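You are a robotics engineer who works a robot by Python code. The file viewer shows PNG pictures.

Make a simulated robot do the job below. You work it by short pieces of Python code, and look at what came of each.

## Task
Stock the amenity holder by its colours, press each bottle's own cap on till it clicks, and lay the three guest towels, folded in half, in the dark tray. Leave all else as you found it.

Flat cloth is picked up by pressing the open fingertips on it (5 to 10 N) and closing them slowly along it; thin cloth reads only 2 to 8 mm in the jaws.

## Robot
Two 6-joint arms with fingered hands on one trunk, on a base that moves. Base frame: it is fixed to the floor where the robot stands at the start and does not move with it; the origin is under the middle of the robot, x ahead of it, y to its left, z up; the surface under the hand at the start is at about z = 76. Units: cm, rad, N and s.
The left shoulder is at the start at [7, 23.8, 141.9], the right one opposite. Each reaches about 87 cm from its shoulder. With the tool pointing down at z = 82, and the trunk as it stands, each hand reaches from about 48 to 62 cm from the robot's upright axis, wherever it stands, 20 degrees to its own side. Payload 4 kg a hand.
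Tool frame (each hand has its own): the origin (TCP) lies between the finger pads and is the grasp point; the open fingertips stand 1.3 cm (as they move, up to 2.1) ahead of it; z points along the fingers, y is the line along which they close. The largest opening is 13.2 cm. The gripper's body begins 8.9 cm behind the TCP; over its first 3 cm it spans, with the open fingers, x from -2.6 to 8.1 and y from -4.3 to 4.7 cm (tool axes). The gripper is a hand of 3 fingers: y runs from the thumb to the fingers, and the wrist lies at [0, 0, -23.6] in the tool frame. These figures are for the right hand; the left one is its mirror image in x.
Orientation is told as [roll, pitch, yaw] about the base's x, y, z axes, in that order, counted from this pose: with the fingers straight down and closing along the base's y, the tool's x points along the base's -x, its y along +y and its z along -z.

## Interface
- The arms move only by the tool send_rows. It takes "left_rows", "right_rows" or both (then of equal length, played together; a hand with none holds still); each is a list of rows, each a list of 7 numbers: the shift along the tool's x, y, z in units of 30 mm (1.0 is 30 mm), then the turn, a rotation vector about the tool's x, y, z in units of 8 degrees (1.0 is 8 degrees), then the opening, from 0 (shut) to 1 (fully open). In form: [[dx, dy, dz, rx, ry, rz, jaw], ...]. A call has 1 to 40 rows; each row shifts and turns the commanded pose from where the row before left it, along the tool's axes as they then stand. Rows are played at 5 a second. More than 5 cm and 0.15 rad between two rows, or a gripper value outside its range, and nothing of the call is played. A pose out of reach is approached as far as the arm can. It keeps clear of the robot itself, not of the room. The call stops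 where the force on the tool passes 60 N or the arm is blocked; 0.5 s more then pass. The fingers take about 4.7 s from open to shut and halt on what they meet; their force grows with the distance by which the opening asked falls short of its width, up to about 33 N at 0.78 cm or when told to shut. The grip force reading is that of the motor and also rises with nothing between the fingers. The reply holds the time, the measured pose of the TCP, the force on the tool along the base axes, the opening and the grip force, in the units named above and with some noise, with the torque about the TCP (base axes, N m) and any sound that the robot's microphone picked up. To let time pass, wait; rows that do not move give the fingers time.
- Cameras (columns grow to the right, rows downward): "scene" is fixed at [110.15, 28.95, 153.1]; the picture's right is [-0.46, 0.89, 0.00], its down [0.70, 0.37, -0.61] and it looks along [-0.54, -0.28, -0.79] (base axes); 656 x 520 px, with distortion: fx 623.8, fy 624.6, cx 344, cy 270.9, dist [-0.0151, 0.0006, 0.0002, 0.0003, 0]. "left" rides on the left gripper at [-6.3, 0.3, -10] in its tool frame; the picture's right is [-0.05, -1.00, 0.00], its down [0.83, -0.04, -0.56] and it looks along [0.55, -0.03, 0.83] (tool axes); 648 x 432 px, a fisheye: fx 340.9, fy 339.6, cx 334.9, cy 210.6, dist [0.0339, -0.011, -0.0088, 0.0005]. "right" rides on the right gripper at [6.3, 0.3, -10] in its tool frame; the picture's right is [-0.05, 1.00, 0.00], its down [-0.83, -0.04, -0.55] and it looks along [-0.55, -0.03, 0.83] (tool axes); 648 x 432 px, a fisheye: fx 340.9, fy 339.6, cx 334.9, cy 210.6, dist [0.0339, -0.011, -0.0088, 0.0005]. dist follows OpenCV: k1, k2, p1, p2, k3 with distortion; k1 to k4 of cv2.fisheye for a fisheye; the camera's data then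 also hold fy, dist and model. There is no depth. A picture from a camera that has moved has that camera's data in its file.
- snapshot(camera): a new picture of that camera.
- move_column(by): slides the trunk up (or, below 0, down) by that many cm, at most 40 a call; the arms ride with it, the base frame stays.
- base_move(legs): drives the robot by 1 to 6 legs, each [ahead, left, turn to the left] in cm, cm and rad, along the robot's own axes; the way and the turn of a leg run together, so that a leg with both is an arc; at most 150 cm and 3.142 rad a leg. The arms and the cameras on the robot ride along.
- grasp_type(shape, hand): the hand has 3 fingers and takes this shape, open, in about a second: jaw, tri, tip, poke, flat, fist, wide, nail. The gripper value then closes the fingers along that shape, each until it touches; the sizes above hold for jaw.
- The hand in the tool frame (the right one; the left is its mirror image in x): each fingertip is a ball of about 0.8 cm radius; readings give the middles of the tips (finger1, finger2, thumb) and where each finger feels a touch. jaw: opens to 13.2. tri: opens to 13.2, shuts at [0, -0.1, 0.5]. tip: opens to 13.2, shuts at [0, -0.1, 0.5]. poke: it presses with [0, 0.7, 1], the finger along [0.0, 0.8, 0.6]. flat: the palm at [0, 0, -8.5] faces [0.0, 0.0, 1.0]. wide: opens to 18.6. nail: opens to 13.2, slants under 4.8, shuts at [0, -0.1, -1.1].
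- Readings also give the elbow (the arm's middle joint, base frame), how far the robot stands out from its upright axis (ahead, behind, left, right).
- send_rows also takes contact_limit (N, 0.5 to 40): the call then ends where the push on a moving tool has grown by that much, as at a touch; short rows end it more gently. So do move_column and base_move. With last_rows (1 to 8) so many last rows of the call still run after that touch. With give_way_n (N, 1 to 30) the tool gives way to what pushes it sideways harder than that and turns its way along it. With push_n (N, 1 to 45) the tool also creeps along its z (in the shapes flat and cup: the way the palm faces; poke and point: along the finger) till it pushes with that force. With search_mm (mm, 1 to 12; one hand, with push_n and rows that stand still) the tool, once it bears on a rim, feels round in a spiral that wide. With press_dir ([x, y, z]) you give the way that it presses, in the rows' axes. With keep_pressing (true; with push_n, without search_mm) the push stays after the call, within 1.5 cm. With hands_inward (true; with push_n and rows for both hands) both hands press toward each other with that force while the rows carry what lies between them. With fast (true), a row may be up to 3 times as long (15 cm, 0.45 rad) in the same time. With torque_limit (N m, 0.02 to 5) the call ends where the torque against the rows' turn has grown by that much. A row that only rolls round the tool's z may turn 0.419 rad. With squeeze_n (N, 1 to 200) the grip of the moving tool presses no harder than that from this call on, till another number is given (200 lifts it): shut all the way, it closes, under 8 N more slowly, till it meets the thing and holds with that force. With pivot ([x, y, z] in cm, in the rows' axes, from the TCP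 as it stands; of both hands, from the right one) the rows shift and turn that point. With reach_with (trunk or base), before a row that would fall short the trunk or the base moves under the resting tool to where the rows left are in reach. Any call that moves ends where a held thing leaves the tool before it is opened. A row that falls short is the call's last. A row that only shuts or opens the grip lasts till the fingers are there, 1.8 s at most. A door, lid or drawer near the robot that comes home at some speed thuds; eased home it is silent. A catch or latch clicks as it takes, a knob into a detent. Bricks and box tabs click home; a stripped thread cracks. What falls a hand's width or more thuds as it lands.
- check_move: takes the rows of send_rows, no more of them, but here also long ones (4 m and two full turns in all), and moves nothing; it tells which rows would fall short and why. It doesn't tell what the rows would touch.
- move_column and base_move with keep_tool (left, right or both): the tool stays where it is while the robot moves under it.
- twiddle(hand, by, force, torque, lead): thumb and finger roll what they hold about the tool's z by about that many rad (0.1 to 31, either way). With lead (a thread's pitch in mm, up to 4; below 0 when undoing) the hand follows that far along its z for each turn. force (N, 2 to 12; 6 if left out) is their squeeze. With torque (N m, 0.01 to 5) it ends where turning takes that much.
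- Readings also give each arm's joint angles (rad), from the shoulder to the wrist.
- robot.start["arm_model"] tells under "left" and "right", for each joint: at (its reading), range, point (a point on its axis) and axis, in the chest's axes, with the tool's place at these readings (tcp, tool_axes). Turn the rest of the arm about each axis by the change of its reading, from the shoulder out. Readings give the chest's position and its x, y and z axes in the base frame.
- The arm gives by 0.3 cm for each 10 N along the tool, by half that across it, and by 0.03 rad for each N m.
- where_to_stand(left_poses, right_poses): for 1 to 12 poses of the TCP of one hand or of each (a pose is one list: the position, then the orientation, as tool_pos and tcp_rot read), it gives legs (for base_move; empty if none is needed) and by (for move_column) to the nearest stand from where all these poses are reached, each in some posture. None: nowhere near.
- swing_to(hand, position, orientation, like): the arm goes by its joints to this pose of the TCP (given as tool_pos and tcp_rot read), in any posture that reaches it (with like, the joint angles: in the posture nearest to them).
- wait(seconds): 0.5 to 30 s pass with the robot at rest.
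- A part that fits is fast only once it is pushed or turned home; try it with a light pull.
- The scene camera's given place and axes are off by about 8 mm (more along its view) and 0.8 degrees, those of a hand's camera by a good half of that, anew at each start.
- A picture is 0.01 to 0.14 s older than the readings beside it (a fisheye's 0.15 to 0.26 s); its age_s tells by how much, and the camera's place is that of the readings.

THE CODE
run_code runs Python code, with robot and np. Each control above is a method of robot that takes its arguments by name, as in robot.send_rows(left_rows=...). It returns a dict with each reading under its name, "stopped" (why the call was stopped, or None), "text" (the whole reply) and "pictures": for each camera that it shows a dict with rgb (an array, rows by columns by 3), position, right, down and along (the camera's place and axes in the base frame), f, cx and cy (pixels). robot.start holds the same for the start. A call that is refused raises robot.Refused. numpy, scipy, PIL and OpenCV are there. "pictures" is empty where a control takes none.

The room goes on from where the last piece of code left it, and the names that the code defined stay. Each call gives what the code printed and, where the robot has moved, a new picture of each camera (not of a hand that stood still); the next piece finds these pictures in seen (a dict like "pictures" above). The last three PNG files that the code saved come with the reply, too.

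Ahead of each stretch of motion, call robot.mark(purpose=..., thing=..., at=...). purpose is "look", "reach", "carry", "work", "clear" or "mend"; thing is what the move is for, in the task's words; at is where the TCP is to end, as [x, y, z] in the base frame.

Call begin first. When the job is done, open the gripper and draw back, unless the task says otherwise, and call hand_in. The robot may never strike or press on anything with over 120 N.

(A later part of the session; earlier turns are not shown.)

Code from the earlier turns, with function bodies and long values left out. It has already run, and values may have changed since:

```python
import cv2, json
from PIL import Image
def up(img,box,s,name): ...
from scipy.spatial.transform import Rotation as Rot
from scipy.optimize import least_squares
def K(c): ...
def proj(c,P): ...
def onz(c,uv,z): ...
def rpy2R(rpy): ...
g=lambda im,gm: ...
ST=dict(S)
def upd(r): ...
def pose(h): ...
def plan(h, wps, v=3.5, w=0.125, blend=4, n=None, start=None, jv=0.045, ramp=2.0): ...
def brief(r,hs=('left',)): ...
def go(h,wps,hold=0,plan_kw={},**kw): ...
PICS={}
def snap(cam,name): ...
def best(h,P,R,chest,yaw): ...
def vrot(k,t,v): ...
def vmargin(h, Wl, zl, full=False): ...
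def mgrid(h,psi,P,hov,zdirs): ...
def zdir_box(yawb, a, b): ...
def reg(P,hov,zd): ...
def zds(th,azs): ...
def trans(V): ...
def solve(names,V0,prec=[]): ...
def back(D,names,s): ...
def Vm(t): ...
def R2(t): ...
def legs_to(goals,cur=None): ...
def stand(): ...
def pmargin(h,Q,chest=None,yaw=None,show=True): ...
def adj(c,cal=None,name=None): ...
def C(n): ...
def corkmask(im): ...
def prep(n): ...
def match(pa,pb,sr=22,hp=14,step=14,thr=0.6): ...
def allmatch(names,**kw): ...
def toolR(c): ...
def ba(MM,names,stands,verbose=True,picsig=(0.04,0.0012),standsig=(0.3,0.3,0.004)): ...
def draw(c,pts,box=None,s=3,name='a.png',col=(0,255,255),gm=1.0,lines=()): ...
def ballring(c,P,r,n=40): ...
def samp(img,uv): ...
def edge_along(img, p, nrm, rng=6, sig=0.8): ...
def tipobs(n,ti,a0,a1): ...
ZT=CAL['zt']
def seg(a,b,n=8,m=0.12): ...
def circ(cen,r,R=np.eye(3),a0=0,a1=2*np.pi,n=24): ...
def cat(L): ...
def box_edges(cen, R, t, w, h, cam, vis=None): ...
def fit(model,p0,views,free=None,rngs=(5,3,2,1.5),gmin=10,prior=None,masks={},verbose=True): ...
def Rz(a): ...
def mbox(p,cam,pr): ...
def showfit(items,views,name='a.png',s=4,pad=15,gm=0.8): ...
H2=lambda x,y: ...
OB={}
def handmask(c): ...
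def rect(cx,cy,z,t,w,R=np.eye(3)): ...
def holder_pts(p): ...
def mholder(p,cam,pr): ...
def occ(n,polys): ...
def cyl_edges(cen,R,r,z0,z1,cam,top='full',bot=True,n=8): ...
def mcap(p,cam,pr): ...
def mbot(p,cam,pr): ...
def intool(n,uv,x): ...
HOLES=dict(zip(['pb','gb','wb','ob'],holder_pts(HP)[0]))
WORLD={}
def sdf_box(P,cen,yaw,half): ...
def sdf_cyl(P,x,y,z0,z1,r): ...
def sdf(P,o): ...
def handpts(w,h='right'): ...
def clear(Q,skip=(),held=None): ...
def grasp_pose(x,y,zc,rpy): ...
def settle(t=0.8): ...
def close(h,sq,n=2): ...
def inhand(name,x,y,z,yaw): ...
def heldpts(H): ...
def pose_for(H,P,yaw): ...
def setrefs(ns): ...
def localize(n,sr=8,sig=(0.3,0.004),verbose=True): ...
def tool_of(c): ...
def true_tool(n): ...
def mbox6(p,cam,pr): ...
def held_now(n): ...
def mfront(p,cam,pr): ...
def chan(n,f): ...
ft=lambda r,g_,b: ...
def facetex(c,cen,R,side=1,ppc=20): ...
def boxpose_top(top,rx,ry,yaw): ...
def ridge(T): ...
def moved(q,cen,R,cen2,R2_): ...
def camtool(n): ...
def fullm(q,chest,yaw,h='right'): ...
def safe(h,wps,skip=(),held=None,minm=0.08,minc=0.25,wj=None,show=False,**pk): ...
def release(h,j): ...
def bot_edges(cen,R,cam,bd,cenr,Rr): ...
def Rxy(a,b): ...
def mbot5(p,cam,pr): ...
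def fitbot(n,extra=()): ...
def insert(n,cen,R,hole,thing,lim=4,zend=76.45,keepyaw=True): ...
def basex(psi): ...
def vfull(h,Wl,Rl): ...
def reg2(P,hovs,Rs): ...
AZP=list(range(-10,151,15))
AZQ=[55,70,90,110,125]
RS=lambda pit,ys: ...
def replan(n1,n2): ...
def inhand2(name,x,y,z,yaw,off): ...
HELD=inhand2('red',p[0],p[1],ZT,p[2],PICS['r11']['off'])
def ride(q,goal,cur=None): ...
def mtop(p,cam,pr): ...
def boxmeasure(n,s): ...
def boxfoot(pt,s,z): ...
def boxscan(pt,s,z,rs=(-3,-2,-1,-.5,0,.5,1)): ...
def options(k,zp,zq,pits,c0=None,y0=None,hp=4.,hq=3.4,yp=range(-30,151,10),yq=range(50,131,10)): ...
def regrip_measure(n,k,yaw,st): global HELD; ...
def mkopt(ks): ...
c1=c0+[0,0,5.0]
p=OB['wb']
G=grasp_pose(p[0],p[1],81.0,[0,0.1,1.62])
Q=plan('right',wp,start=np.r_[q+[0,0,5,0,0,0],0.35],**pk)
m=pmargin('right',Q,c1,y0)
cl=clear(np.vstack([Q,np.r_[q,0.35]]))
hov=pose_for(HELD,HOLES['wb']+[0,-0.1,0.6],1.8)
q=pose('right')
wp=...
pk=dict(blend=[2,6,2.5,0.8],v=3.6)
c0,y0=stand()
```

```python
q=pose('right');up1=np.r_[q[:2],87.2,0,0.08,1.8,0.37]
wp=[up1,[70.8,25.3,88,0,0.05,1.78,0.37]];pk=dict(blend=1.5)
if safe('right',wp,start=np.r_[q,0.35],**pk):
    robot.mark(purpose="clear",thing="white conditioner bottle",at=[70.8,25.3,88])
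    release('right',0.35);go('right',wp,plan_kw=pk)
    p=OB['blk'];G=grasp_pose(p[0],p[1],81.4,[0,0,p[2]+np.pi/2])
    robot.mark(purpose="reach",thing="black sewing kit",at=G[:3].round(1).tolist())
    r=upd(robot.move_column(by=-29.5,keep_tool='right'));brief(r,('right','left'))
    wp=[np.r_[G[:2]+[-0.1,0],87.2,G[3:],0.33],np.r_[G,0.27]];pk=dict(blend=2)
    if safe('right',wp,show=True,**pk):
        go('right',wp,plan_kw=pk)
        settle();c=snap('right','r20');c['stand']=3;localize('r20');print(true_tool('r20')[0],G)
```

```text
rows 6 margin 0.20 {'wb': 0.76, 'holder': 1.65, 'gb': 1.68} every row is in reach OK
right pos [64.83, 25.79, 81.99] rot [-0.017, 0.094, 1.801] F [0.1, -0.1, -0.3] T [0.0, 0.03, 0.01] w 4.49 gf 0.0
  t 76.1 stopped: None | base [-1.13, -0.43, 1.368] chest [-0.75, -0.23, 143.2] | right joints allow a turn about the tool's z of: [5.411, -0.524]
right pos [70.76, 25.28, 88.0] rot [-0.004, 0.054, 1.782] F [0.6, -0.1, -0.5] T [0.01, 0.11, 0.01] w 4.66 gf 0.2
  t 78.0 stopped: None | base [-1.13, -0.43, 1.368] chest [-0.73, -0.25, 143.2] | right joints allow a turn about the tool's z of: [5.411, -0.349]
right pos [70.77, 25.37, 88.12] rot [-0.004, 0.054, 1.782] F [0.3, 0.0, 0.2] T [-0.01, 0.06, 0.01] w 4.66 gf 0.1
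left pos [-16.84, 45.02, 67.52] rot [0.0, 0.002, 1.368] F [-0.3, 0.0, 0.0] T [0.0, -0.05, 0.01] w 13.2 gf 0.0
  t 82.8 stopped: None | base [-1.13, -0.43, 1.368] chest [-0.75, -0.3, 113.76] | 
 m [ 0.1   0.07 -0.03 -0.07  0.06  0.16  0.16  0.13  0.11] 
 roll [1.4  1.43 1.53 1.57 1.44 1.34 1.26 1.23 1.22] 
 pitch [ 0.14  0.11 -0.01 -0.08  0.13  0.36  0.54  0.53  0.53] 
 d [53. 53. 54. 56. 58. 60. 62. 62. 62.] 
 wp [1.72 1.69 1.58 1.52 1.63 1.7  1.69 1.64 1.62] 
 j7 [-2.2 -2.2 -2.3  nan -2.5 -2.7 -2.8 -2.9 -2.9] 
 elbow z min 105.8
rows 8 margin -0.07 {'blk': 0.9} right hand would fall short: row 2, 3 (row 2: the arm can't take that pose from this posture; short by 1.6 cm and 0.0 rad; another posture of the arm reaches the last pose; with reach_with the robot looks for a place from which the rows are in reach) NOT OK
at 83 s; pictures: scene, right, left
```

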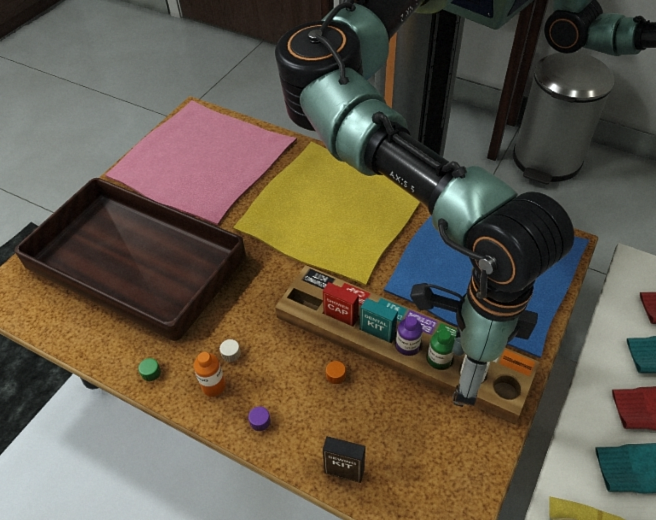

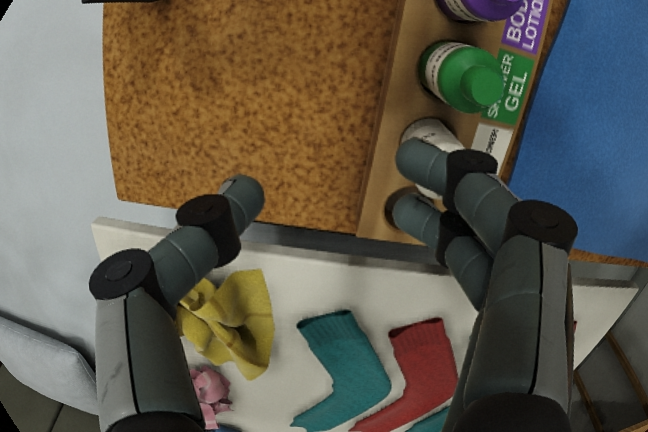

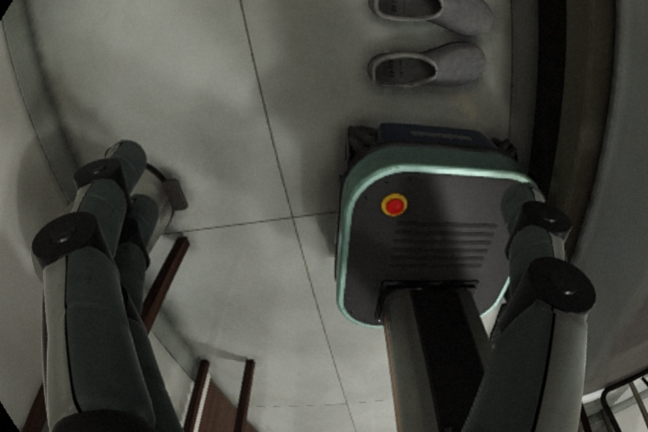

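```python
def pathm(wps,start=None,chest=None,yaw=None,**pk):
    Q=plan('right',wps,start=start,**pk);c0,y0=stand();chest=c0 if chest is None else np.array(chest);yaw=y0 if yaw is None else yaw
    Q=np.vstack([Q,(Q[1:]+Q[:-1])/2]);Rc=Rz(yaw);Rs=np.array([rpy2R(q[3:6]) for q in Q])
    return vfull('right',(Q[:,:3]-23.63*Rs[:,:,2]-chest)@Rc,Rc.T@Rs)[0][1:]
for via in [(78,22),(78,23.5),(79,24),(80,22)]:
    wp=[[via[0],via[1],87,0,0.03,1.78,0.35],np.r_[G[:2]+[-0.1,0.1],86.6,G[3:],0.33],np.r_[G,0.27]];print(via,pathm(wp,blend=[5,2]).min())
wp=[[79,23.2,87,0,0.03,1.78,0.35],np.r_[G[:2]+[-0.1,0.1],86.6,G[3:],0.33],np.r_[G,0.27]];pk=dict(blend=[5,2])
if safe('right',wp,show=True,**pk):
    go('right',wp,plan_kw=pk)
    settle();c=snap('right','r20');c['stand']=3;localize('r20');print(true_tool('r20')[0],G)
```

```text
(78, 22) 0.0962173683780847
(78, 23.5) 0.10806392044531621
(79, 24) 0.11172209488148277
(80, 22) 0.10252613163549351
 m [0.1  0.12 0.19 0.2  0.22 0.24 0.16 0.13 0.11] 
 roll [1.4  1.38 1.31 1.25 1.24 1.26 1.26 1.23 1.22] 
 pitch [0.14 0.17 0.27 0.4  0.49 0.51 0.54 0.53 0.53] 
 d [53. 54. 55. 58. 60. 61. 62. 62. 62.] 
 wp [1.72 1.73 1.78 1.8  1.78 1.74 1.69 1.64 1.62] 
 j7 [-2.2 -2.2 -2.3 -2.5 -2.6 -2.7 -2.8 -2.9 -2.9] 
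 elbow z min 105.8
rows 8 margin 0.10 {'blk': 0.9} every row is in reach OK
right pos [84.1, 16.12, 81.79] rot [0.005, 0.0, 1.784] F [-0.3, 0.0, 0.2] T [0.02, -0.04, 0.02] w 3.41 gf 0.1
  t 84.9 stopped: None | base [-1.13, -0.43, 1.368] chest [-0.73, -0.31, 113.78] | right joints allow a turn about the tool's z of: [5.76, 0.0]
r20 loc n 164 cam [-0.01  0.13  0.08] [-0.18  0.19  0.11] tcp off [-0.06  0.09  0.06] rms 0.016
[83.98 16.23 81.87] [84.07 16.14 81.87  0.    0.    1.78]
at 85 s; pictures: scene, right
```

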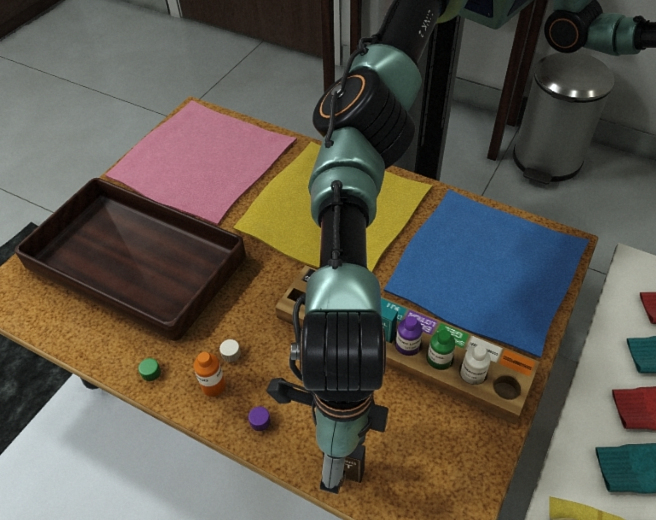

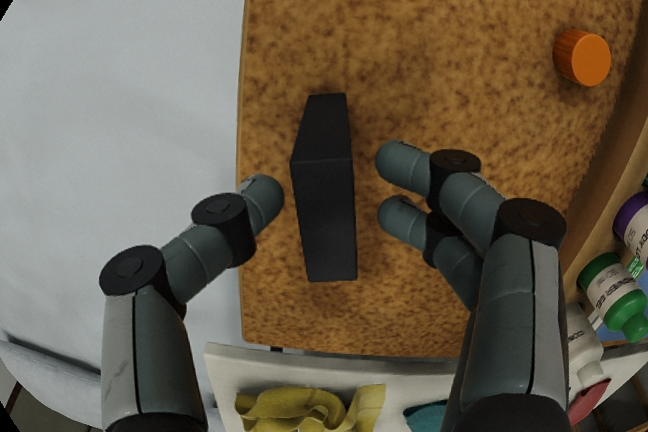

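```python
r=close('right',6,1)
p=OB['blk'];HELD=inhand2('blk',p[0],p[1],ZT,p[2],PICS['r20']['off'])
def chest_of(b,cz): return np.array([b[0]+0.3,b[1]+0.15,cz])
def M_(P,hovs,Rs,c,y):
    Rc=Rz(y);return np.min([vfull('right',(np.array(P)+[0,0,dz]-24.1*Rs[:,:,2]-c)@Rc,Rc.T@Rs)[0] for dz in hovs],0).max()
def item_m(k,pit,c,y):
    cap=k[1]=='c';hole=HOLES[k[0]+'b']
    return M_([OB[k][0],OB[k][1],77.3 if cap else 81],(0,5.5),RS(pit,AZP),c,y),M_([hole[0],hole[1],84.3 if cap else 81.5],(0,3.5),RS(pit,AZQ),c,y)
for ps in [52,56,60,64]:
  for by in [0,-3,-6,-9,-12]:
    y=np.radians(ps);b=(basex(y)-0.3,by);c=chest_of(b,113.8)
    s='%d %d x%.1f blk %.2f'%(ps,by,b[0],M_([*HOLES['blk'][:2],81.9],(0,3.5),RS(0,[90]),c,y))
    for k,pits in (('ob',(-.1,-.2)),('gc',(-.1,-.2)),('pc',(-.1,-.2)),('wc',(0,-.1,-.2)),('oc',(0,-.1,-.2))):
        s+=' | '+k+' '+' '.join('%.2f/%.2f'%item_m(k,pit,c,y) for pit in pits)
    print(s)
```

```text
right pos [84.08, 16.12, 81.74] rot [0.005, 0.0, 1.784] F [0.2, 0.1, -0.3] T [-0.02, 0.03, 0.01] w 1.43 gf 5.8
  t 86.4 stopped: None | base [-1.13, -0.43, 1.368] chest [-0.73, -0.31, 113.77] | right joints allow a turn about the tool's z of: [5.76, 0.0]
{'right_fingertips': [[1.21, 1.5, 0.47], [-1.21, 1.47, 0.55], [-0.02, -1.63, 0.42]], 'right_touch': [[1.06, 0.93, 0.5], [-1.17, 0.92, 0.53], [-0.03, -0.86, 0.36]]}
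52 0 x-5.7 blk 0.23 | ob 0.09/0.16 0.32/0.17 | gc -0.22/-0.06 0.01/0.01 | pc -0.22/-0.08 0.00/0.02 | wc 0.20/-0.03 0.32/-0.00 0.37/0.04 | oc 0.09/0.11 0.16/0.11 0.26/0.12
52 -3 x-5.7 blk 0.07 | ob 0.06/0.16 0.29/0.24 | gc -0.20/-0.03 0.02/0.03 | pc -0.28/-0.07 -0.06/0.01 | wc 0.18/0.05 0.28/0.06 0.39/0.09 | oc 0.11/-0.04 0.16/0.19 0.24/0.19
52 -6 x-5.7 blk -0.02 | ob 0.02/-0.04 0.25/0.19 | gc -0.20/0.02 0.03/0.06 | pc -0.35/-0.05 -0.13/0.01 | wc 0.17/0.08 0.25/0.15 0.37/0.15 | oc 0.14/-0.24 0.17/-0.01 0.23/0.22
52 -9 x-5.7 blk -0.08 | ob -0.03/-0.25 0.20/-0.02 | gc -0.21/0.09 0.02/0.11 | pc -0.44/-0.01 -0.21/0.04 | wc 0.17/-0.12 0.23/0.11 0.33/0.22 | oc 0.10/-0.45 0.20/-0.22 0.25/0.01
52 -12 x-5.7 blk -0.10 | ob -0.09/-0.46 0.13/-0.23 | gc -0.23/0.17 -0.00/0.18 | pc -0.54/0.04 -0.31/0.08 | wc 0.15/-0.33 0.23/-0.09 0.31/0.14 | oc -0.04/-0.67 0.19/-0.43 0.28/-0.20
56 0 x-5.4 blk -0.15 | ob 0.18/0.09 0.34/0.14 | gc -0.14/-0.07 0.08/0.03 | pc -0.11/-0.04 0.12/0.10 | wc 0.28/-0.08 0.22/-0.04 0.14/0.03 | oc 0.09/0.02 0.20/0.04 0.35/0.08
56 -3 x-5.4 blk -0.07 | ob 0.17/0.17 0.36/0.19 | gc -0.12/-0.05 0.10/0.03 | pc -0.16/-0.06 0.06/0.05 | wc 0.23/-0.02 0.33/0.01 0.23/0.06 | oc 0.09/0.12 0.17/0.12 0.29/0.13
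56 -6 x-5.4 blk 0.17 | ob 0.13/0.14 0.33/0.26 | gc -0.11/-0.02 0.12/0.04 | pc -0.23/-0.06 -0.00/0.03 | wc 0.19/0.06 0.33/0.07 0.36/0.10 | oc 0.10/-0.07 0.16/0.17 0.26/0.21
56 -9 x-5.4 blk 0.03 | ob 0.09/-0.07 0.31/0.16 | gc -0.11/0.03 0.11/0.07 | pc -0.31/-0.04 -0.08/0.03 | wc 0.17/0.05 0.28/0.15 0.40/0.16 | oc 0.14/-0.28 0.17/-0.04 0.25/0.19
56 -12 x-5.4 blk -0.04 | ob 0.03/-0.28 0.26/-0.06 | gc -0.13/0.10 0.10/0.12 | pc -0.40/-0.00 -0.17/0.05 | wc 0.17/-0.15 0.24/0.08 0.37/0.24 | oc 0.11/-0.49 0.20/-0.26 0.25/-0.02
60 0 x-5.0 blk -0.28 | ob 0.28/0.05 0.17/0.12 | gc -0.07/-0.03 0.09/0.10 | pc 0.01/0.06 0.23/0.28 | wc -0.08/-0.11 0.14/-0.05 0.13/0.05 | oc 0.15/-0.04 0.32/-0.00 0.35/0.06
60 -3 x-5.0 blk -0.21 | ob 0.27/0.10 0.26/0.15 | gc -0.04/-0.05 0.17/0.06 | pc -0.04/-0.01 0.19/0.15 | wc 0.17/-0.07 0.24/-0.03 0.14/0.05 | oc 0.11/0.03 0.24/0.05 0.39/0.09
60 -6 x-5.0 blk -0.13 | ob 0.25/0.18 0.33/0.20 | gc -0.02/-0.04 0.20/0.04 | pc -0.10/-0.04 0.12/0.08 | wc 0.29/-0.01 0.24/0.01 0.14/0.07 | oc 0.10/0.11 0.19/0.13 0.33/0.14
60 -9 x-5.0 blk 0.17 | ob 0.21/0.11 0.37/0.27 | gc -0.02/-0.01 0.21/0.05 | pc -0.17/-0.05 0.05/0.05 | wc 0.23/0.07 0.33/0.08 0.26/0.11 | oc 0.10/-0.09 0.17/0.14 0.28/0.22
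60 -12 x-5.0 blk 0.10 | ob 0.15/-0.10 0.34/0.13 | gc -0.03/0.04 0.20/0.08 | pc -0.26/-0.03 -0.03/0.04 | wc 0.19/0.03 0.32/0.16 0.34/0.18 | oc 0.13/-0.31 0.18/-0.07 0.26/0.16
64 0 x-4.4 blk -0.39 | ob 0.08/0.04 -0.05/0.12 | gc 0.00/0.06 -0.08/0.27 | pc 0.12/0.25 0.33/0.19 | wc -0.25/-0.12 -0.19/-0.02 -0.11/0.11 | oc 0.25/-0.08 0.15/-0.02 0.03/0.06
64 -3 x-4.4 blk -0.33 | ob 0.18/0.06 0.05/0.13 | gc 0.04/-0.00 -0.07/0.15 | pc 0.08/0.13 0.31/0.26 | wc -0.19/-0.10 -0.13/-0.03 0.04/0.07 | oc 0.20/-0.03 0.32/0.01 0.30/0.07
64 -6 x-4.4 blk -0.26 | ob 0.24/0.11 0.17/0.16 | gc 0.06/-0.03 -0.02/0.09 | pc 0.03/0.03 0.25/0.21 | wc -0.11/-0.07 0.03/-0.01 0.17/0.06 | oc 0.14/0.04 0.29/0.06 0.34/0.10
64 -9 x-4.4 blk -0.18 | ob 0.31/0.19 0.24/0.21 | gc 0.08/-0.03 0.08/0.06 | pc -0.04/-0.02 0.18/0.12 | wc 0.14/-0.01 0.16/0.02 0.22/0.08 | oc 0.11/0.09 0.23/0.14 0.39/0.15
64 -12 x-4.4 blk -0.09 | ob 0.27/0.09 0.31/0.28 | gc 0.08/-0.00 0.18/0.07 | pc -0.12/-0.03 0.11/0.07 | wc 0.29/0.08 0.20/0.09 0.20/0.12 | oc 0.11/-0.12 0.19/0.12 0.32/0.23
at 86 s; pictures: scene, right
```

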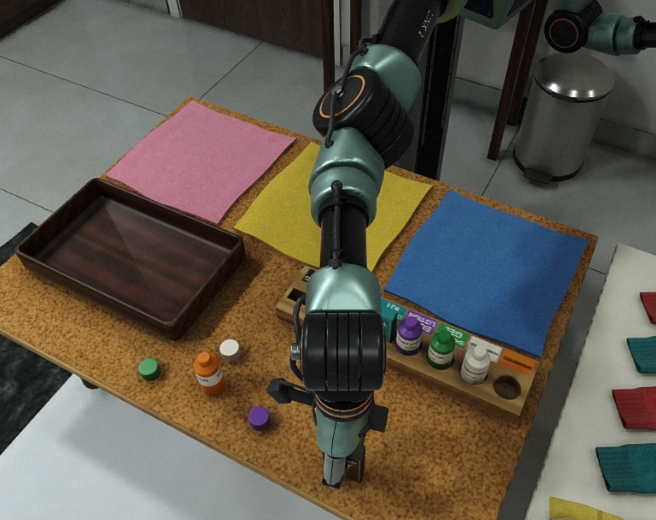

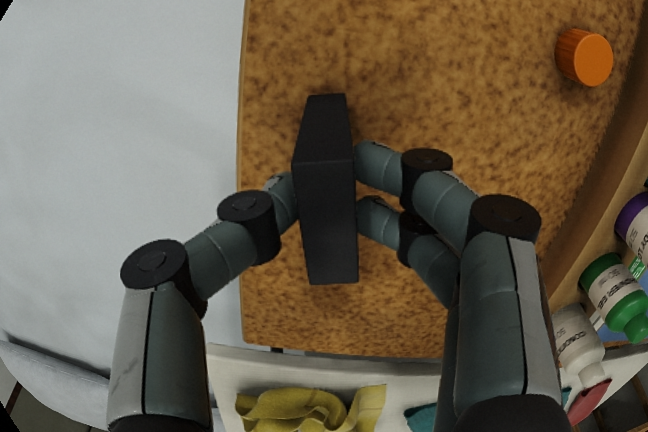

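```python
WORLD.pop('blk',None);q=pose('right');goal=(-5.0,-10,np.radians(60))
wp=[np.r_[q[:2]+[-0.3,0.3],85.5,q[3:],0],np.r_[79,23,86.5,0,0,1.85,0],np.r_[71,27,86.5,0,0,1.89,0]];pk=dict(blend=[2,5])
Rd=ride(np.r_[wp[-1][:6],0.13],goal);cl=clear(Rd,held=heldpts(HELD));print(Rd[-1],cl)
hov=pose_for(HELD,HOLES['blk']+[0,0,0.6],0)
wp2=[np.r_[hov[:2]+[1,0],hov[2]+0.6,hov[3:],0],np.r_[hov,0]]
m=pathm(wp2,start=Rd[-1],chest=chest_of(goal,113.8),yaw=goal[2],blend=1.5);print(m.round(2))
lg=legs_to([goal])
if (not cl or min(cl.values())>0.8) and m.min()>0.08 and safe('right',wp,skip=['table'],held=heldpts(HELD),wj=1.7,**pk):
    robot.mark(purpose="carry",thing="black sewing kit",at=hov[:3].round(1).tolist())
    go('right',wp,plan_kw=pk)
    r=upd(robot.base_move(legs=lg));brief(r,('right',))
    settle();c=snap('right','r21');c['stand']=4;localize('r21',sr=12)
    hov=pose_for(HELD,HOLES['blk']+[0,0,0.6]-c['off'],0);print(hov)
    wp=[np.r_[hov[:2]+[1,0],hov[2]+0.6,hov[3:],0],np.r_[hov,0]];pk=dict(blend=1.5,v=3)
    if safe('right',wp,skip=['table'],held=heldpts(HELD),wj=1.7,show=True,minm=0.05,**pk):
        go('right',wp,plan_kw=pk);settle();c=snap('right','r22');c['stand']=4;cs=snap('scene','s22');localize('r22',sr=12)
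        up(cs['rgb'],(250,210,390,330),7,'b.png')
```

```text
[72.1  -6.71 86.5   0.    0.    1.57  0.13] {'holder': 2.4}
[0.19 0.2  0.23 0.21 0.2  0.22 0.19 0.19 0.22 0.23 0.21 0.21]
legs [[-10.36, 0.22, -0.32]] box max x 26.5 max y 27.5
rows 8 margin 0.10 {'holder': 2.4} every row is in reach OK
right pos [70.95, 27.02, 86.45] rot [-0.007, 0.005, 1.888] F [0.1, -0.4, -0.3] T [0.06, 0.01, 0.01] w 1.32 gf 6.3
  t 88.5 stopped: None | base [-1.13, -0.43, 1.368] chest [-0.74, -0.29, 113.77] | right joints allow a turn about the tool's z of: [5.236, -0.698]
right pos [71.96, -6.7, 86.44] rot [0.0, 0.0, 1.571] F [0.6, -0.1, -0.1] T [0.02, 0.11, 0.02] w 1.32 gf 5.8
  t 90.5 stopped: None | base [-5.2, -10.03, 1.05] chest [-4.65, -10.14, 113.77] | 
r21 loc n 447 cam [0.06 0.17 0.  ] [0.04 0.07 0.1 ] tcp off [0.03 0.18 0.01] rms 0.017
[64.74 -0.62 85.06  0.    0.    1.57]
 m [0.18 0.18 0.2  0.23 0.21 0.21 0.23] 
 roll [1.32 1.32 1.3  1.27 1.22 1.21 1.22] 
 pitch [0.2  0.19 0.19 0.2  0.22 0.21 0.18] 
 d [54. 53. 52. 51. 50. 49. 48.] 
 wp [1.71 1.71 1.72 1.75 1.79 1.79 1.77] 
 j7 [-2.3 -2.3 -2.2 -2.2 -2.1 -2.1 -2.1] 
 elbow z min 103.2
rows 6 margin 0.18 {'holder': 0.58, 'red': 1.43} every row is in reach OK
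right pos [64.8, -0.71, 85.13] rot [0.011, -0.002, 1.571] F [0.4, -0.2, -0.6] T [0.02, 0.06, 0.01] w 1.32 gf 5.9
  t 92.7 stopped: None | base [-5.2, -10.03, 1.05] chest [-4.68, -10.16, 113.78] | right joints allow a turn about the tool's z of: [5.061, -0.873]
r22 loc n 296 cam [ 0.01  0.27 -0.02] [-0.04  0.11  0.1 ] tcp off [-0.02  0.26 -0.03] rms 0.020
at 93 s; pictures: scene, right, left, b.png
```

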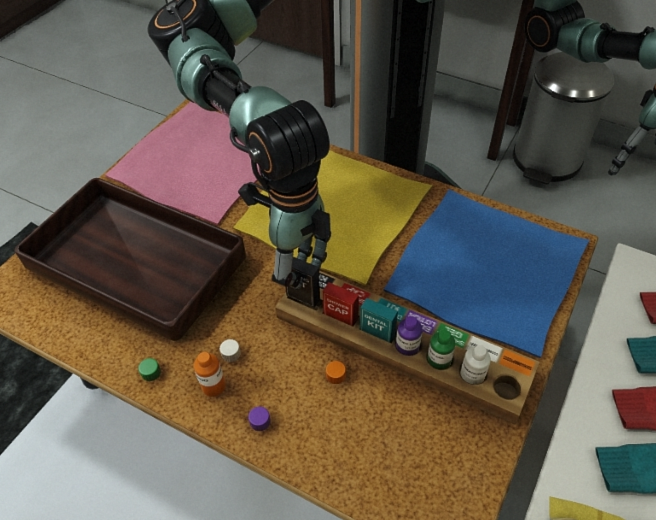

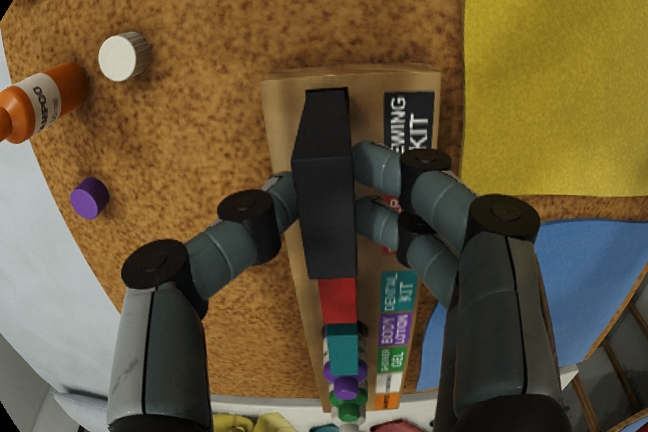

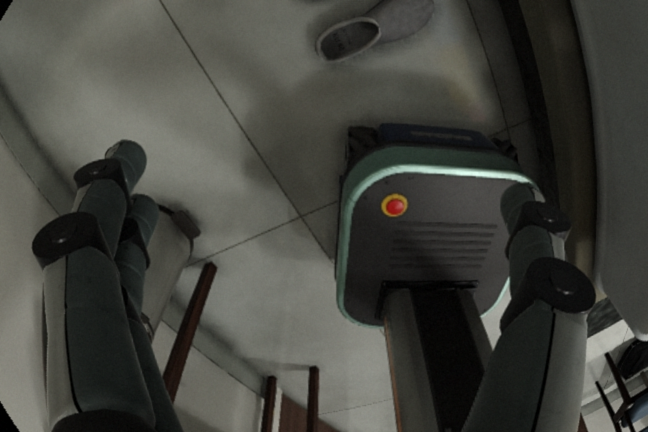

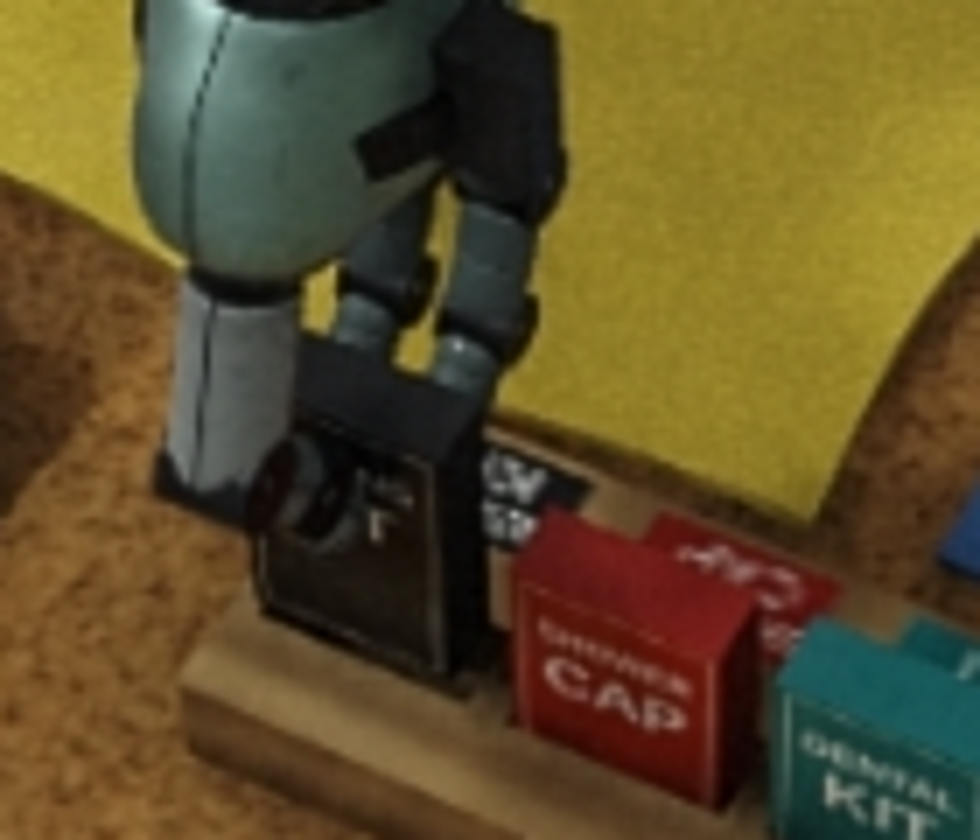

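```python
c=dict(C('r22'));c['rgb']=g(c['rgb'],0.5)
p0=held_now('r22');print(p0)
pf=fit(mbox6,p0,[c],rngs=(7,4,2,1.5),prior=[.5,.5,.1,.08,.08,.05],gmin=6);print(np.degrees(pf[3:]),HOLES['blk'])
showfit([(mbox6,pf),(lambda p,c,pr:rect(*HOLES['blk'],2.04,5.04),pf)],[c],'b.png',s=6,gm=1)
Rf=Rot.from_rotvec(pf[3:]).as_matrix();T=facetex(C('s22'),pf[:3],Rf)[0]
im=cv2.resize(g(T.clip(0,255).astype(np.uint8),0.45),None,fx=4,fy=4,interpolation=cv2.INTER_CUBIC);cv2.rectangle(im,(int(14.9*4),int(14.4*4)),(int(97.1*4),int(152.6*4)),(255,255,0),1);Image.fromarray(im).save('a.png')
print(ST['right_fingertips'],ST['right_touch'])
```

```text
[64.73 -0.49 79.58  0.    0.01  0.  ]
[64.716, -0.793, 79.53, -0.02, 0.009, 0.008] n [50] med res 0.23
[-1.12  0.53  0.45] [64.8  -0.52 78.92]
[[1.21, 1.5, 0.47], [-1.21, 1.47, 0.55], [-0.02, -1.63, 0.42]] [[1.2, 0.92, 0.5], [-1.23, 0.91, 0.46], [-0.03, -0.95, 0.5]]
at 93 s; pictures: b.png, a.png
```

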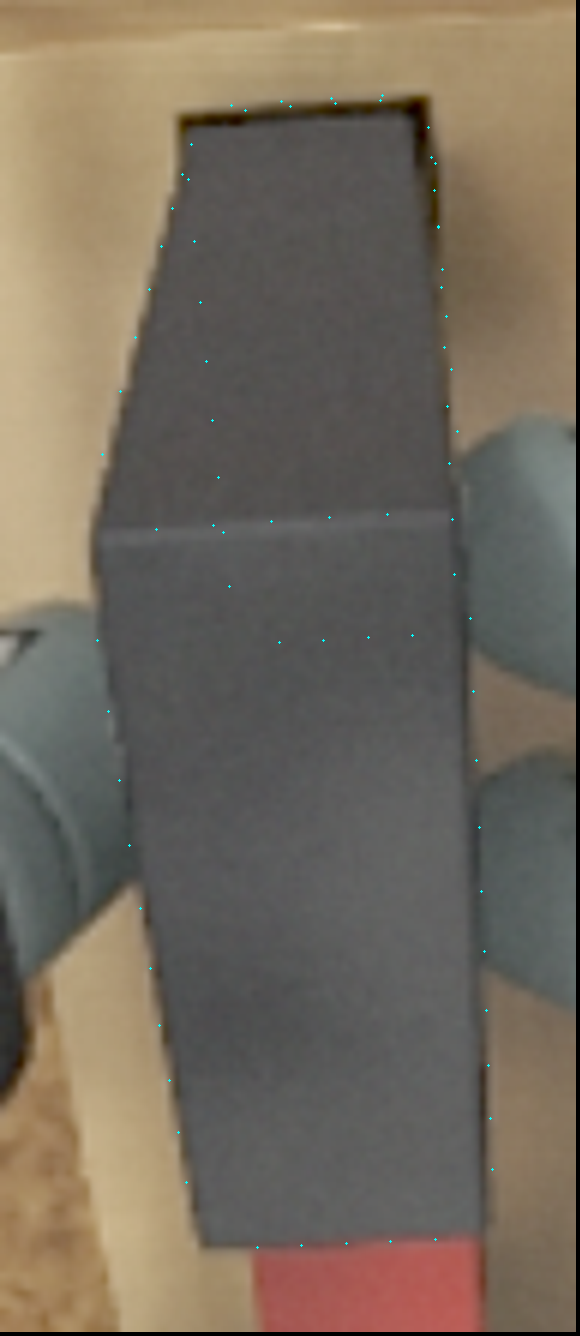

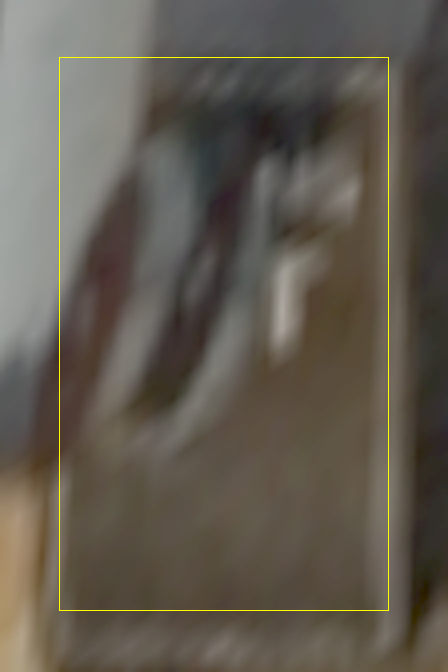

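```python
u=proj(c,np.vstack([mbox6(pf,c['position'],pf)[0],rect(*HOLES['blk'],2.04,5.04)[0]]));o=np.array([int(u[:,0].min()-15),int(u[:,1].min()-15)])
uv=(np.array([(187,127),(412,119),(98,538),(456,512),(200,1247),(485,1238)])+.5)/6-.5+o
L=np.array([[.88,-2.36,0],[-.88,-2.36,0],[.88,-2.36,7.45],[-.88,-2.36,7.45],[.88,2.36,7.45],[-.88,2.36,7.45]])
def res(x): return np.r_[(proj(c,x[:3]+Rot.from_rotvec(x[3:]).apply(L))-uv).ravel()/0.5,(x[2]-p0[2])/0.1]
s=least_squares(res,p0);pf=s.x;print(pf,np.degrees(pf[3:]),s.fun.round(1))
Rf=Rot.from_rotvec(pf[3:]).as_matrix();T=facetex(C('s22'),pf[:3],Rf)[0]
im=cv2.resize(g(T.clip(0,255).astype(np.uint8),0.45),None,fx=4,fy=4,interpolation=cv2.INTER_CUBIC);cv2.rectangle(im,(int(14.9*4),int(14.4*4)),(int(97.1*4),int(152.6*4)),(255,255,0),1);Image.fromarray(im).save('a.png')
sl=onz(c,(np.array([(180,117),(430,97)])+.5)/6-.5+o,78.92);print('slot corners',sl,'expected x',HOLES['blk'][0]+1.02,HOLES['blk'][0]-1.02,'y',HOLES['blk'][1]-2.52)
```

```text
[64.85 -0.6  79.38 -0.01 -0.01 -0.  ] [-0.47 -0.43 -0.03] [ 0.7  1.5 -0.4 -0.7 -3.1 -0.1  3.1  0.8 -1.5  0.2  1.2 -1.5 -2. ]
slot corners [[65.84 -2.97 78.92]
 [63.8  -3.01 78.92]] expected x 65.82219298674698 63.782192986746985 y -3.043309918870993
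at 93 s; pictures: a.png
```

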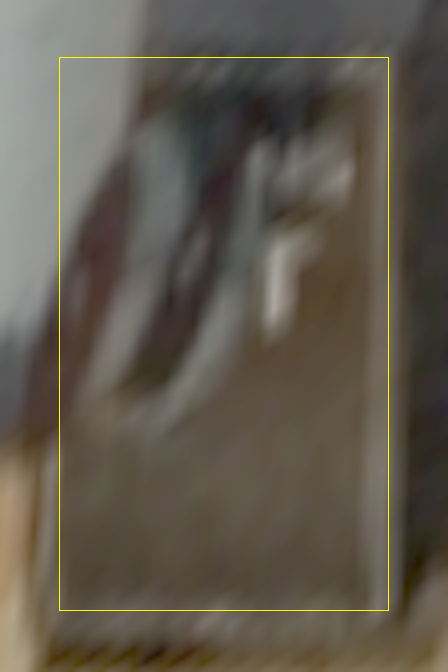

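```python
fz=insert('r22',np.array([64.86,-0.66,79.4]),Rxy(-0.008,-0.007),HOLES['blk'],"black sewing kit");WORLD['blk']=('box',*HOLES['blk'][:2],76.7,0)
options('ob',81.0,81.5,[-0.1,-0.15,-0.2],hp=5.5,yp=range(-40,121,10),yq=range(10,131,10))
```

```text
right pos [64.78, -0.59, 82.48] rot [0.011, -0.003, 1.571] F [0.7, -0.3, 1.4] T [0.04, 0.1, 0.02] w 1.23 gf 5.9
  t 94.9 stopped: stopped in row 7 (right hand): the force on the tool changed by as much as was asked; the commanded pose now lies on the row's line, as far along as the tool got | base [-5.2, -10.03, 1.05] chest [-4.71, -10.16, 113.77] | right joints allow a turn about the tool's z of: [5.061, -0.873] / stopped in row 7 (right hand): the force on the tool changed by as much as was asked; the commanded pose now lies on the row's line, as far along as the tool got
foot z 76.74
ob pit -0.1 pick {-40: 0.1, -30: 0.13, -20: 0.15, -10: 0.17, 0: 0.18, 10: 0.19, 20: 0.18, 30: 0.17, 40: 0.15, 50: 0.13, 60: 0.1} 
      place {}
ob pit -0.15 pick {-40: 0.17, -30: 0.21, -20: 0.24, -10: 0.26, 0: 0.27, 10: 0.28, 20: 0.29, 30: 0.28, 40: 0.25, 50: 0.21, 60: 0.17, 70: 0.11} 
      place {20: 0.1, 30: 0.13, 40: 0.14, 50: 0.14, 60: 0.13, 70: 0.11}
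ob pit -0.2 pick {-40: 0.22, -30: 0.24, -20: 0.26, -10: 0.28, 0: 0.3, 10: 0.33, 20: 0.34, 30: 0.35, 40: 0.35, 50: 0.3, 60: 0.23, 70: 0.16, 80: 0.09} 
      place {10: 0.16, 20: 0.21, 30: 0.24, 40: 0.25, 50: 0.25, 60: 0.24, 70: 0.21, 80: 0.17, 90: 0.11}
at 95 s; pictures: scene, right
```

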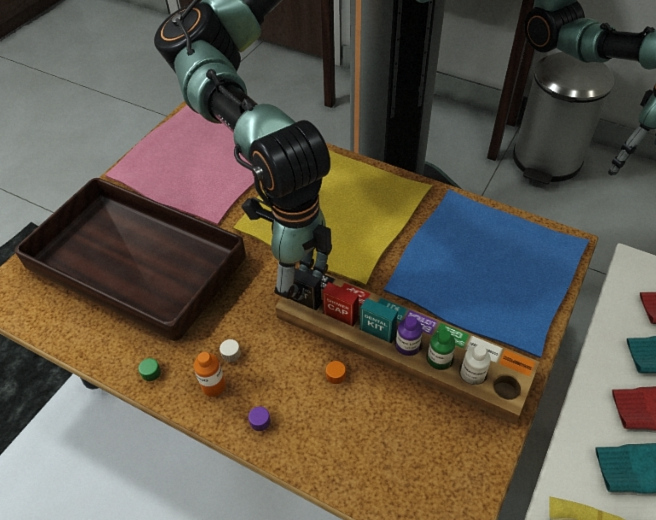

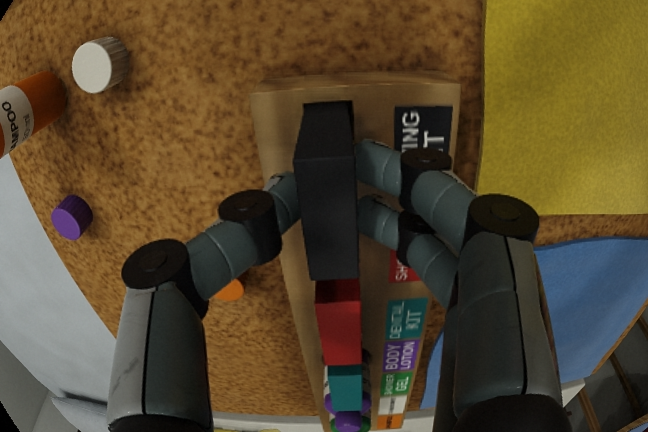

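```python
p=OB['ob'];G=grasp_pose(p[0],p[1],81.0,[0,-0.2,0.85]);q=pose('right')
up1=np.r_[q[:2]+[0.2,0],86.8,0,-0.02,1.5,0.33]
wp=[up1,[74,-1.5,87,0,-0.1,1.1,0.4],np.r_[G[:2]+[-0.2,-0.2],86.6,G[3:],0.42],np.r_[G,0.37]];pk=dict(blend=[1.5,4,2.0])
print(pathm(wp,**pk).round(2))
if safe('right',wp,start=np.r_[q,0.28],show=True,**pk):
    robot.mark(purpose="clear",thing="black sewing kit",at=up1[:3].round(1).tolist())
    release('right',0.28)
    robot.mark(purpose="reach",thing="orange shampoo bottle",at=G[:3].round(1).tolist())
    go('right',wp,plan_kw=pk)
    settle();c=snap('right','r23');c['stand']=4;localize('r23');print(true_tool('r23')[0],G)
    if np.linalg.norm(true_tool('r23')[0][:2]-G[:2])<0.35: r=close('right',8,1)
```

```text
[0.26 0.26 0.26 0.26 0.26 0.25 0.25 0.24 0.23 0.21 0.22 0.26 0.32 0.36 0.32 0.3  0.26 0.26 0.26 0.26 0.26 0.25 0.25 0.25 0.24 0.22 0.22 0.24 0.29
 0.36 0.34 0.31]
 m [0.26 0.26 0.25 0.23 0.21 0.22 0.26 0.32 0.36 0.32 0.3 ] 
 roll [1.17 1.19 1.25 1.22 1.17 1.13 1.11 1.11 1.08 1.05 1.04] 
 pitch [0.16 0.16 0.18 0.26 0.34 0.43 0.5  0.57 0.62 0.6  0.6 ] 
 d [49. 49. 48. 50. 52. 54. 57. 58. 60. 60. 61.] 
 wp [1.74 1.74 1.75 1.77 1.79 1.78 1.74 1.68 1.6  1.55 1.53] 
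 j7 [-2.1 -2.1 -2.  -2.  -1.9 -1.9 -1.9 -1.9 -2.  -2.  -2. ] 
 elbow z min 102.0
rows 10 margin 0.21 {'ob': 0.81, 'blk': 0.94, 'red': 2.12, 'holder': 2.23, 'wc': 2.44} every row is in reach OK
right pos [64.78, -0.59, 82.42] rot [0.011, -0.002, 1.571] F [0.0, -0.2, -0.5] T [0.04, -0.01, 0.02] w 3.59 gf 0.0
  t 96.1 stopped: None | base [-5.21, -10.03, 1.05] chest [-4.68, -10.16, 113.77] | right joints allow a turn about the tool's z of: [5.061, -0.873]
right pos [81.81, -5.49, 81.49] rot [0.002, -0.202, 0.848] F [0.4, -0.3, 0.0] T [0.05, 0.06, 0.02] w 4.91 gf 0.0
  t 98.7 stopped: None | base [-5.21, -10.03, 1.05] chest [-4.66, -10.15, 113.77] | right joints allow a turn about the tool's z of: [4.887, -0.873]
r23 loc n 215 cam [ 0.11  0.31 -0.01] [0.06 0.   0.07] tcp off [ 0.1   0.32 -0.  ] rms 0.020
[81.92 -5.23 81.53] [81.78 -5.39 81.46  0.   -0.2   0.85]
right pos [81.82, -5.41, 81.44] rot [0.004, -0.201, 0.85] F [0.2, -0.4, -0.2] T [0.06, 0.02, 0.02] w 2.66 gf 8.1
  t 100.5 stopped: None | base [-5.21, -10.03, 1.05] chest [-4.66, -10.16, 113.77] | right joints allow a turn about the tool's z of: [4.887, -0.873]
{'right_fingertips': [[1.19, 2.06, 0.46], [-1.21, 2.15, 0.49], [0.0, -2.12, 0.36]], 'right_touch': [[0.83, 1.56, 0.47], [-0.91, 1.53, 0.5], [-0.01, -1.39, 0.39]]}
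at 101 s; pictures: scene, right
```

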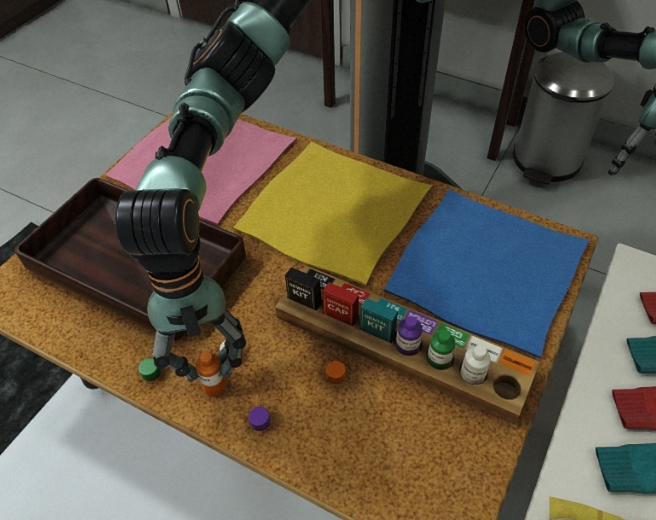

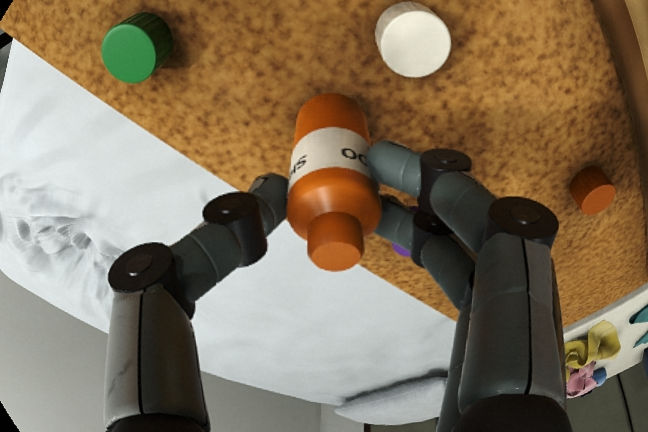

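```python
regrip_measure('r24','ob',0.85,4)
hov=pose_for(HELD,HOLES['ob']+[-0.05,-0.1,0.55],0.95);q=pose('right');print(hov)
wp=[np.r_[q[:2]+[-0.3,0.3],q[2]+4,q[3:],0],np.r_[73.5,14,86.2,hov[3:],0],np.r_[68.8,28.2,86.2,hov[3:],0],np.r_[hov[:2]+[0.4,0],hov[2]+0.9,hov[3:],0],np.r_[hov,0]]
pk=dict(blend=[2,6,2,0.8],v=3.6)
if safe('right',wp,skip=['table'],held=heldpts(HELD),wj=2.7,show=True,minc=0.4,**pk):
    robot.mark(purpose="carry",thing="orange shampoo bottle",at=hov[:3].round(1).tolist())
    go('right',wp,plan_kw=pk);settle();c=snap('right','r25');c['stand']=4;cs=snap('scene','s25');localize('r25')
    pf=fitbot('r25');print(HOLES['ob'])
```

```text
r24 loc n 232 cam [0.13 0.3  0.02] [0.03 0.03 0.08] tcp off [0.11 0.31 0.02] rms 0.020
[81.924, -5.192, 76.22, -0.012, -0.023, 1.619, 6.102, 0.784, 7.956] n [58] med res 0.30
pred [81.86 -5.37 76.28] fit [81.92 -5.19 76.22] tilt deg [-0.68 -1.33]
[64.92 30.3  84.74  0.03 -0.2   0.95]
 m [0.3  0.32 0.37 0.35 0.32 0.28 0.26 0.24 0.23 0.23 0.24 0.28 0.2  0.18 0.24 0.26] 
 roll [1.04 1.05 1.07 1.03 0.97 0.91 0.84 0.77 0.69 0.62 0.54 0.47 0.4  0.34 0.3  0.3 ] 
 pitch [0.6  0.6  0.62 0.65 0.68 0.71 0.76 0.8  0.85 0.9  0.96 1.03 1.1  1.12 1.08 1.06] 
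 d [61. 60. 60. 59. 59. 58. 58. 58. 58. 59. 60. 61. 62. 62. 61. 61.] 
 wp [1.53 1.55 1.6  1.65 1.68 1.72 1.74 1.76 1.77 1.77 1.76 1.72 1.67 1.65 1.68 1.68] 
 j7 [-2.  -2.  -2.  -1.9 -1.9 -1.8 -1.8 -1.8 -1.8 -1.8 -1.8 -1.8 -1.8 -1.7 -1.7 -1.7] 
 elbow z min 99.8
rows 15 margin 0.18 {'holder': 0.54, 'wb': 0.83, 'gb': 2.27, 'wc': 2.35} every row is in reach OK
right pos [64.92, 30.37, 84.79] rot [0.028, -0.201, 0.942] F [0.1, -0.2, -1.0] T [0.03, -0.01, 0.02] w 2.64 gf 7.6
  t 104.0 stopped: None | base [-5.21, -10.03, 1.05] chest [-4.68, -10.02, 113.78] | right joints allow a turn about the tool's z of: [4.538, -1.222]
r25 loc n 121 cam [0.12 0.09 0.14] [ 0.03 -0.04  0.09] tcp off [0.11 0.11 0.15] rms 0.008
[64.911, 30.451, 79.754, 0.004, -0.007, 1.619, 6.102, 0.784, 7.956] n [52] med res 0.40
pred [64.92 30.48 79.72] fit [64.91 30.45 79.75] tilt deg [ 0.22 -0.41]
[64.84 30.41 78.92]
at 104 s; pictures: scene, right, a.png
```

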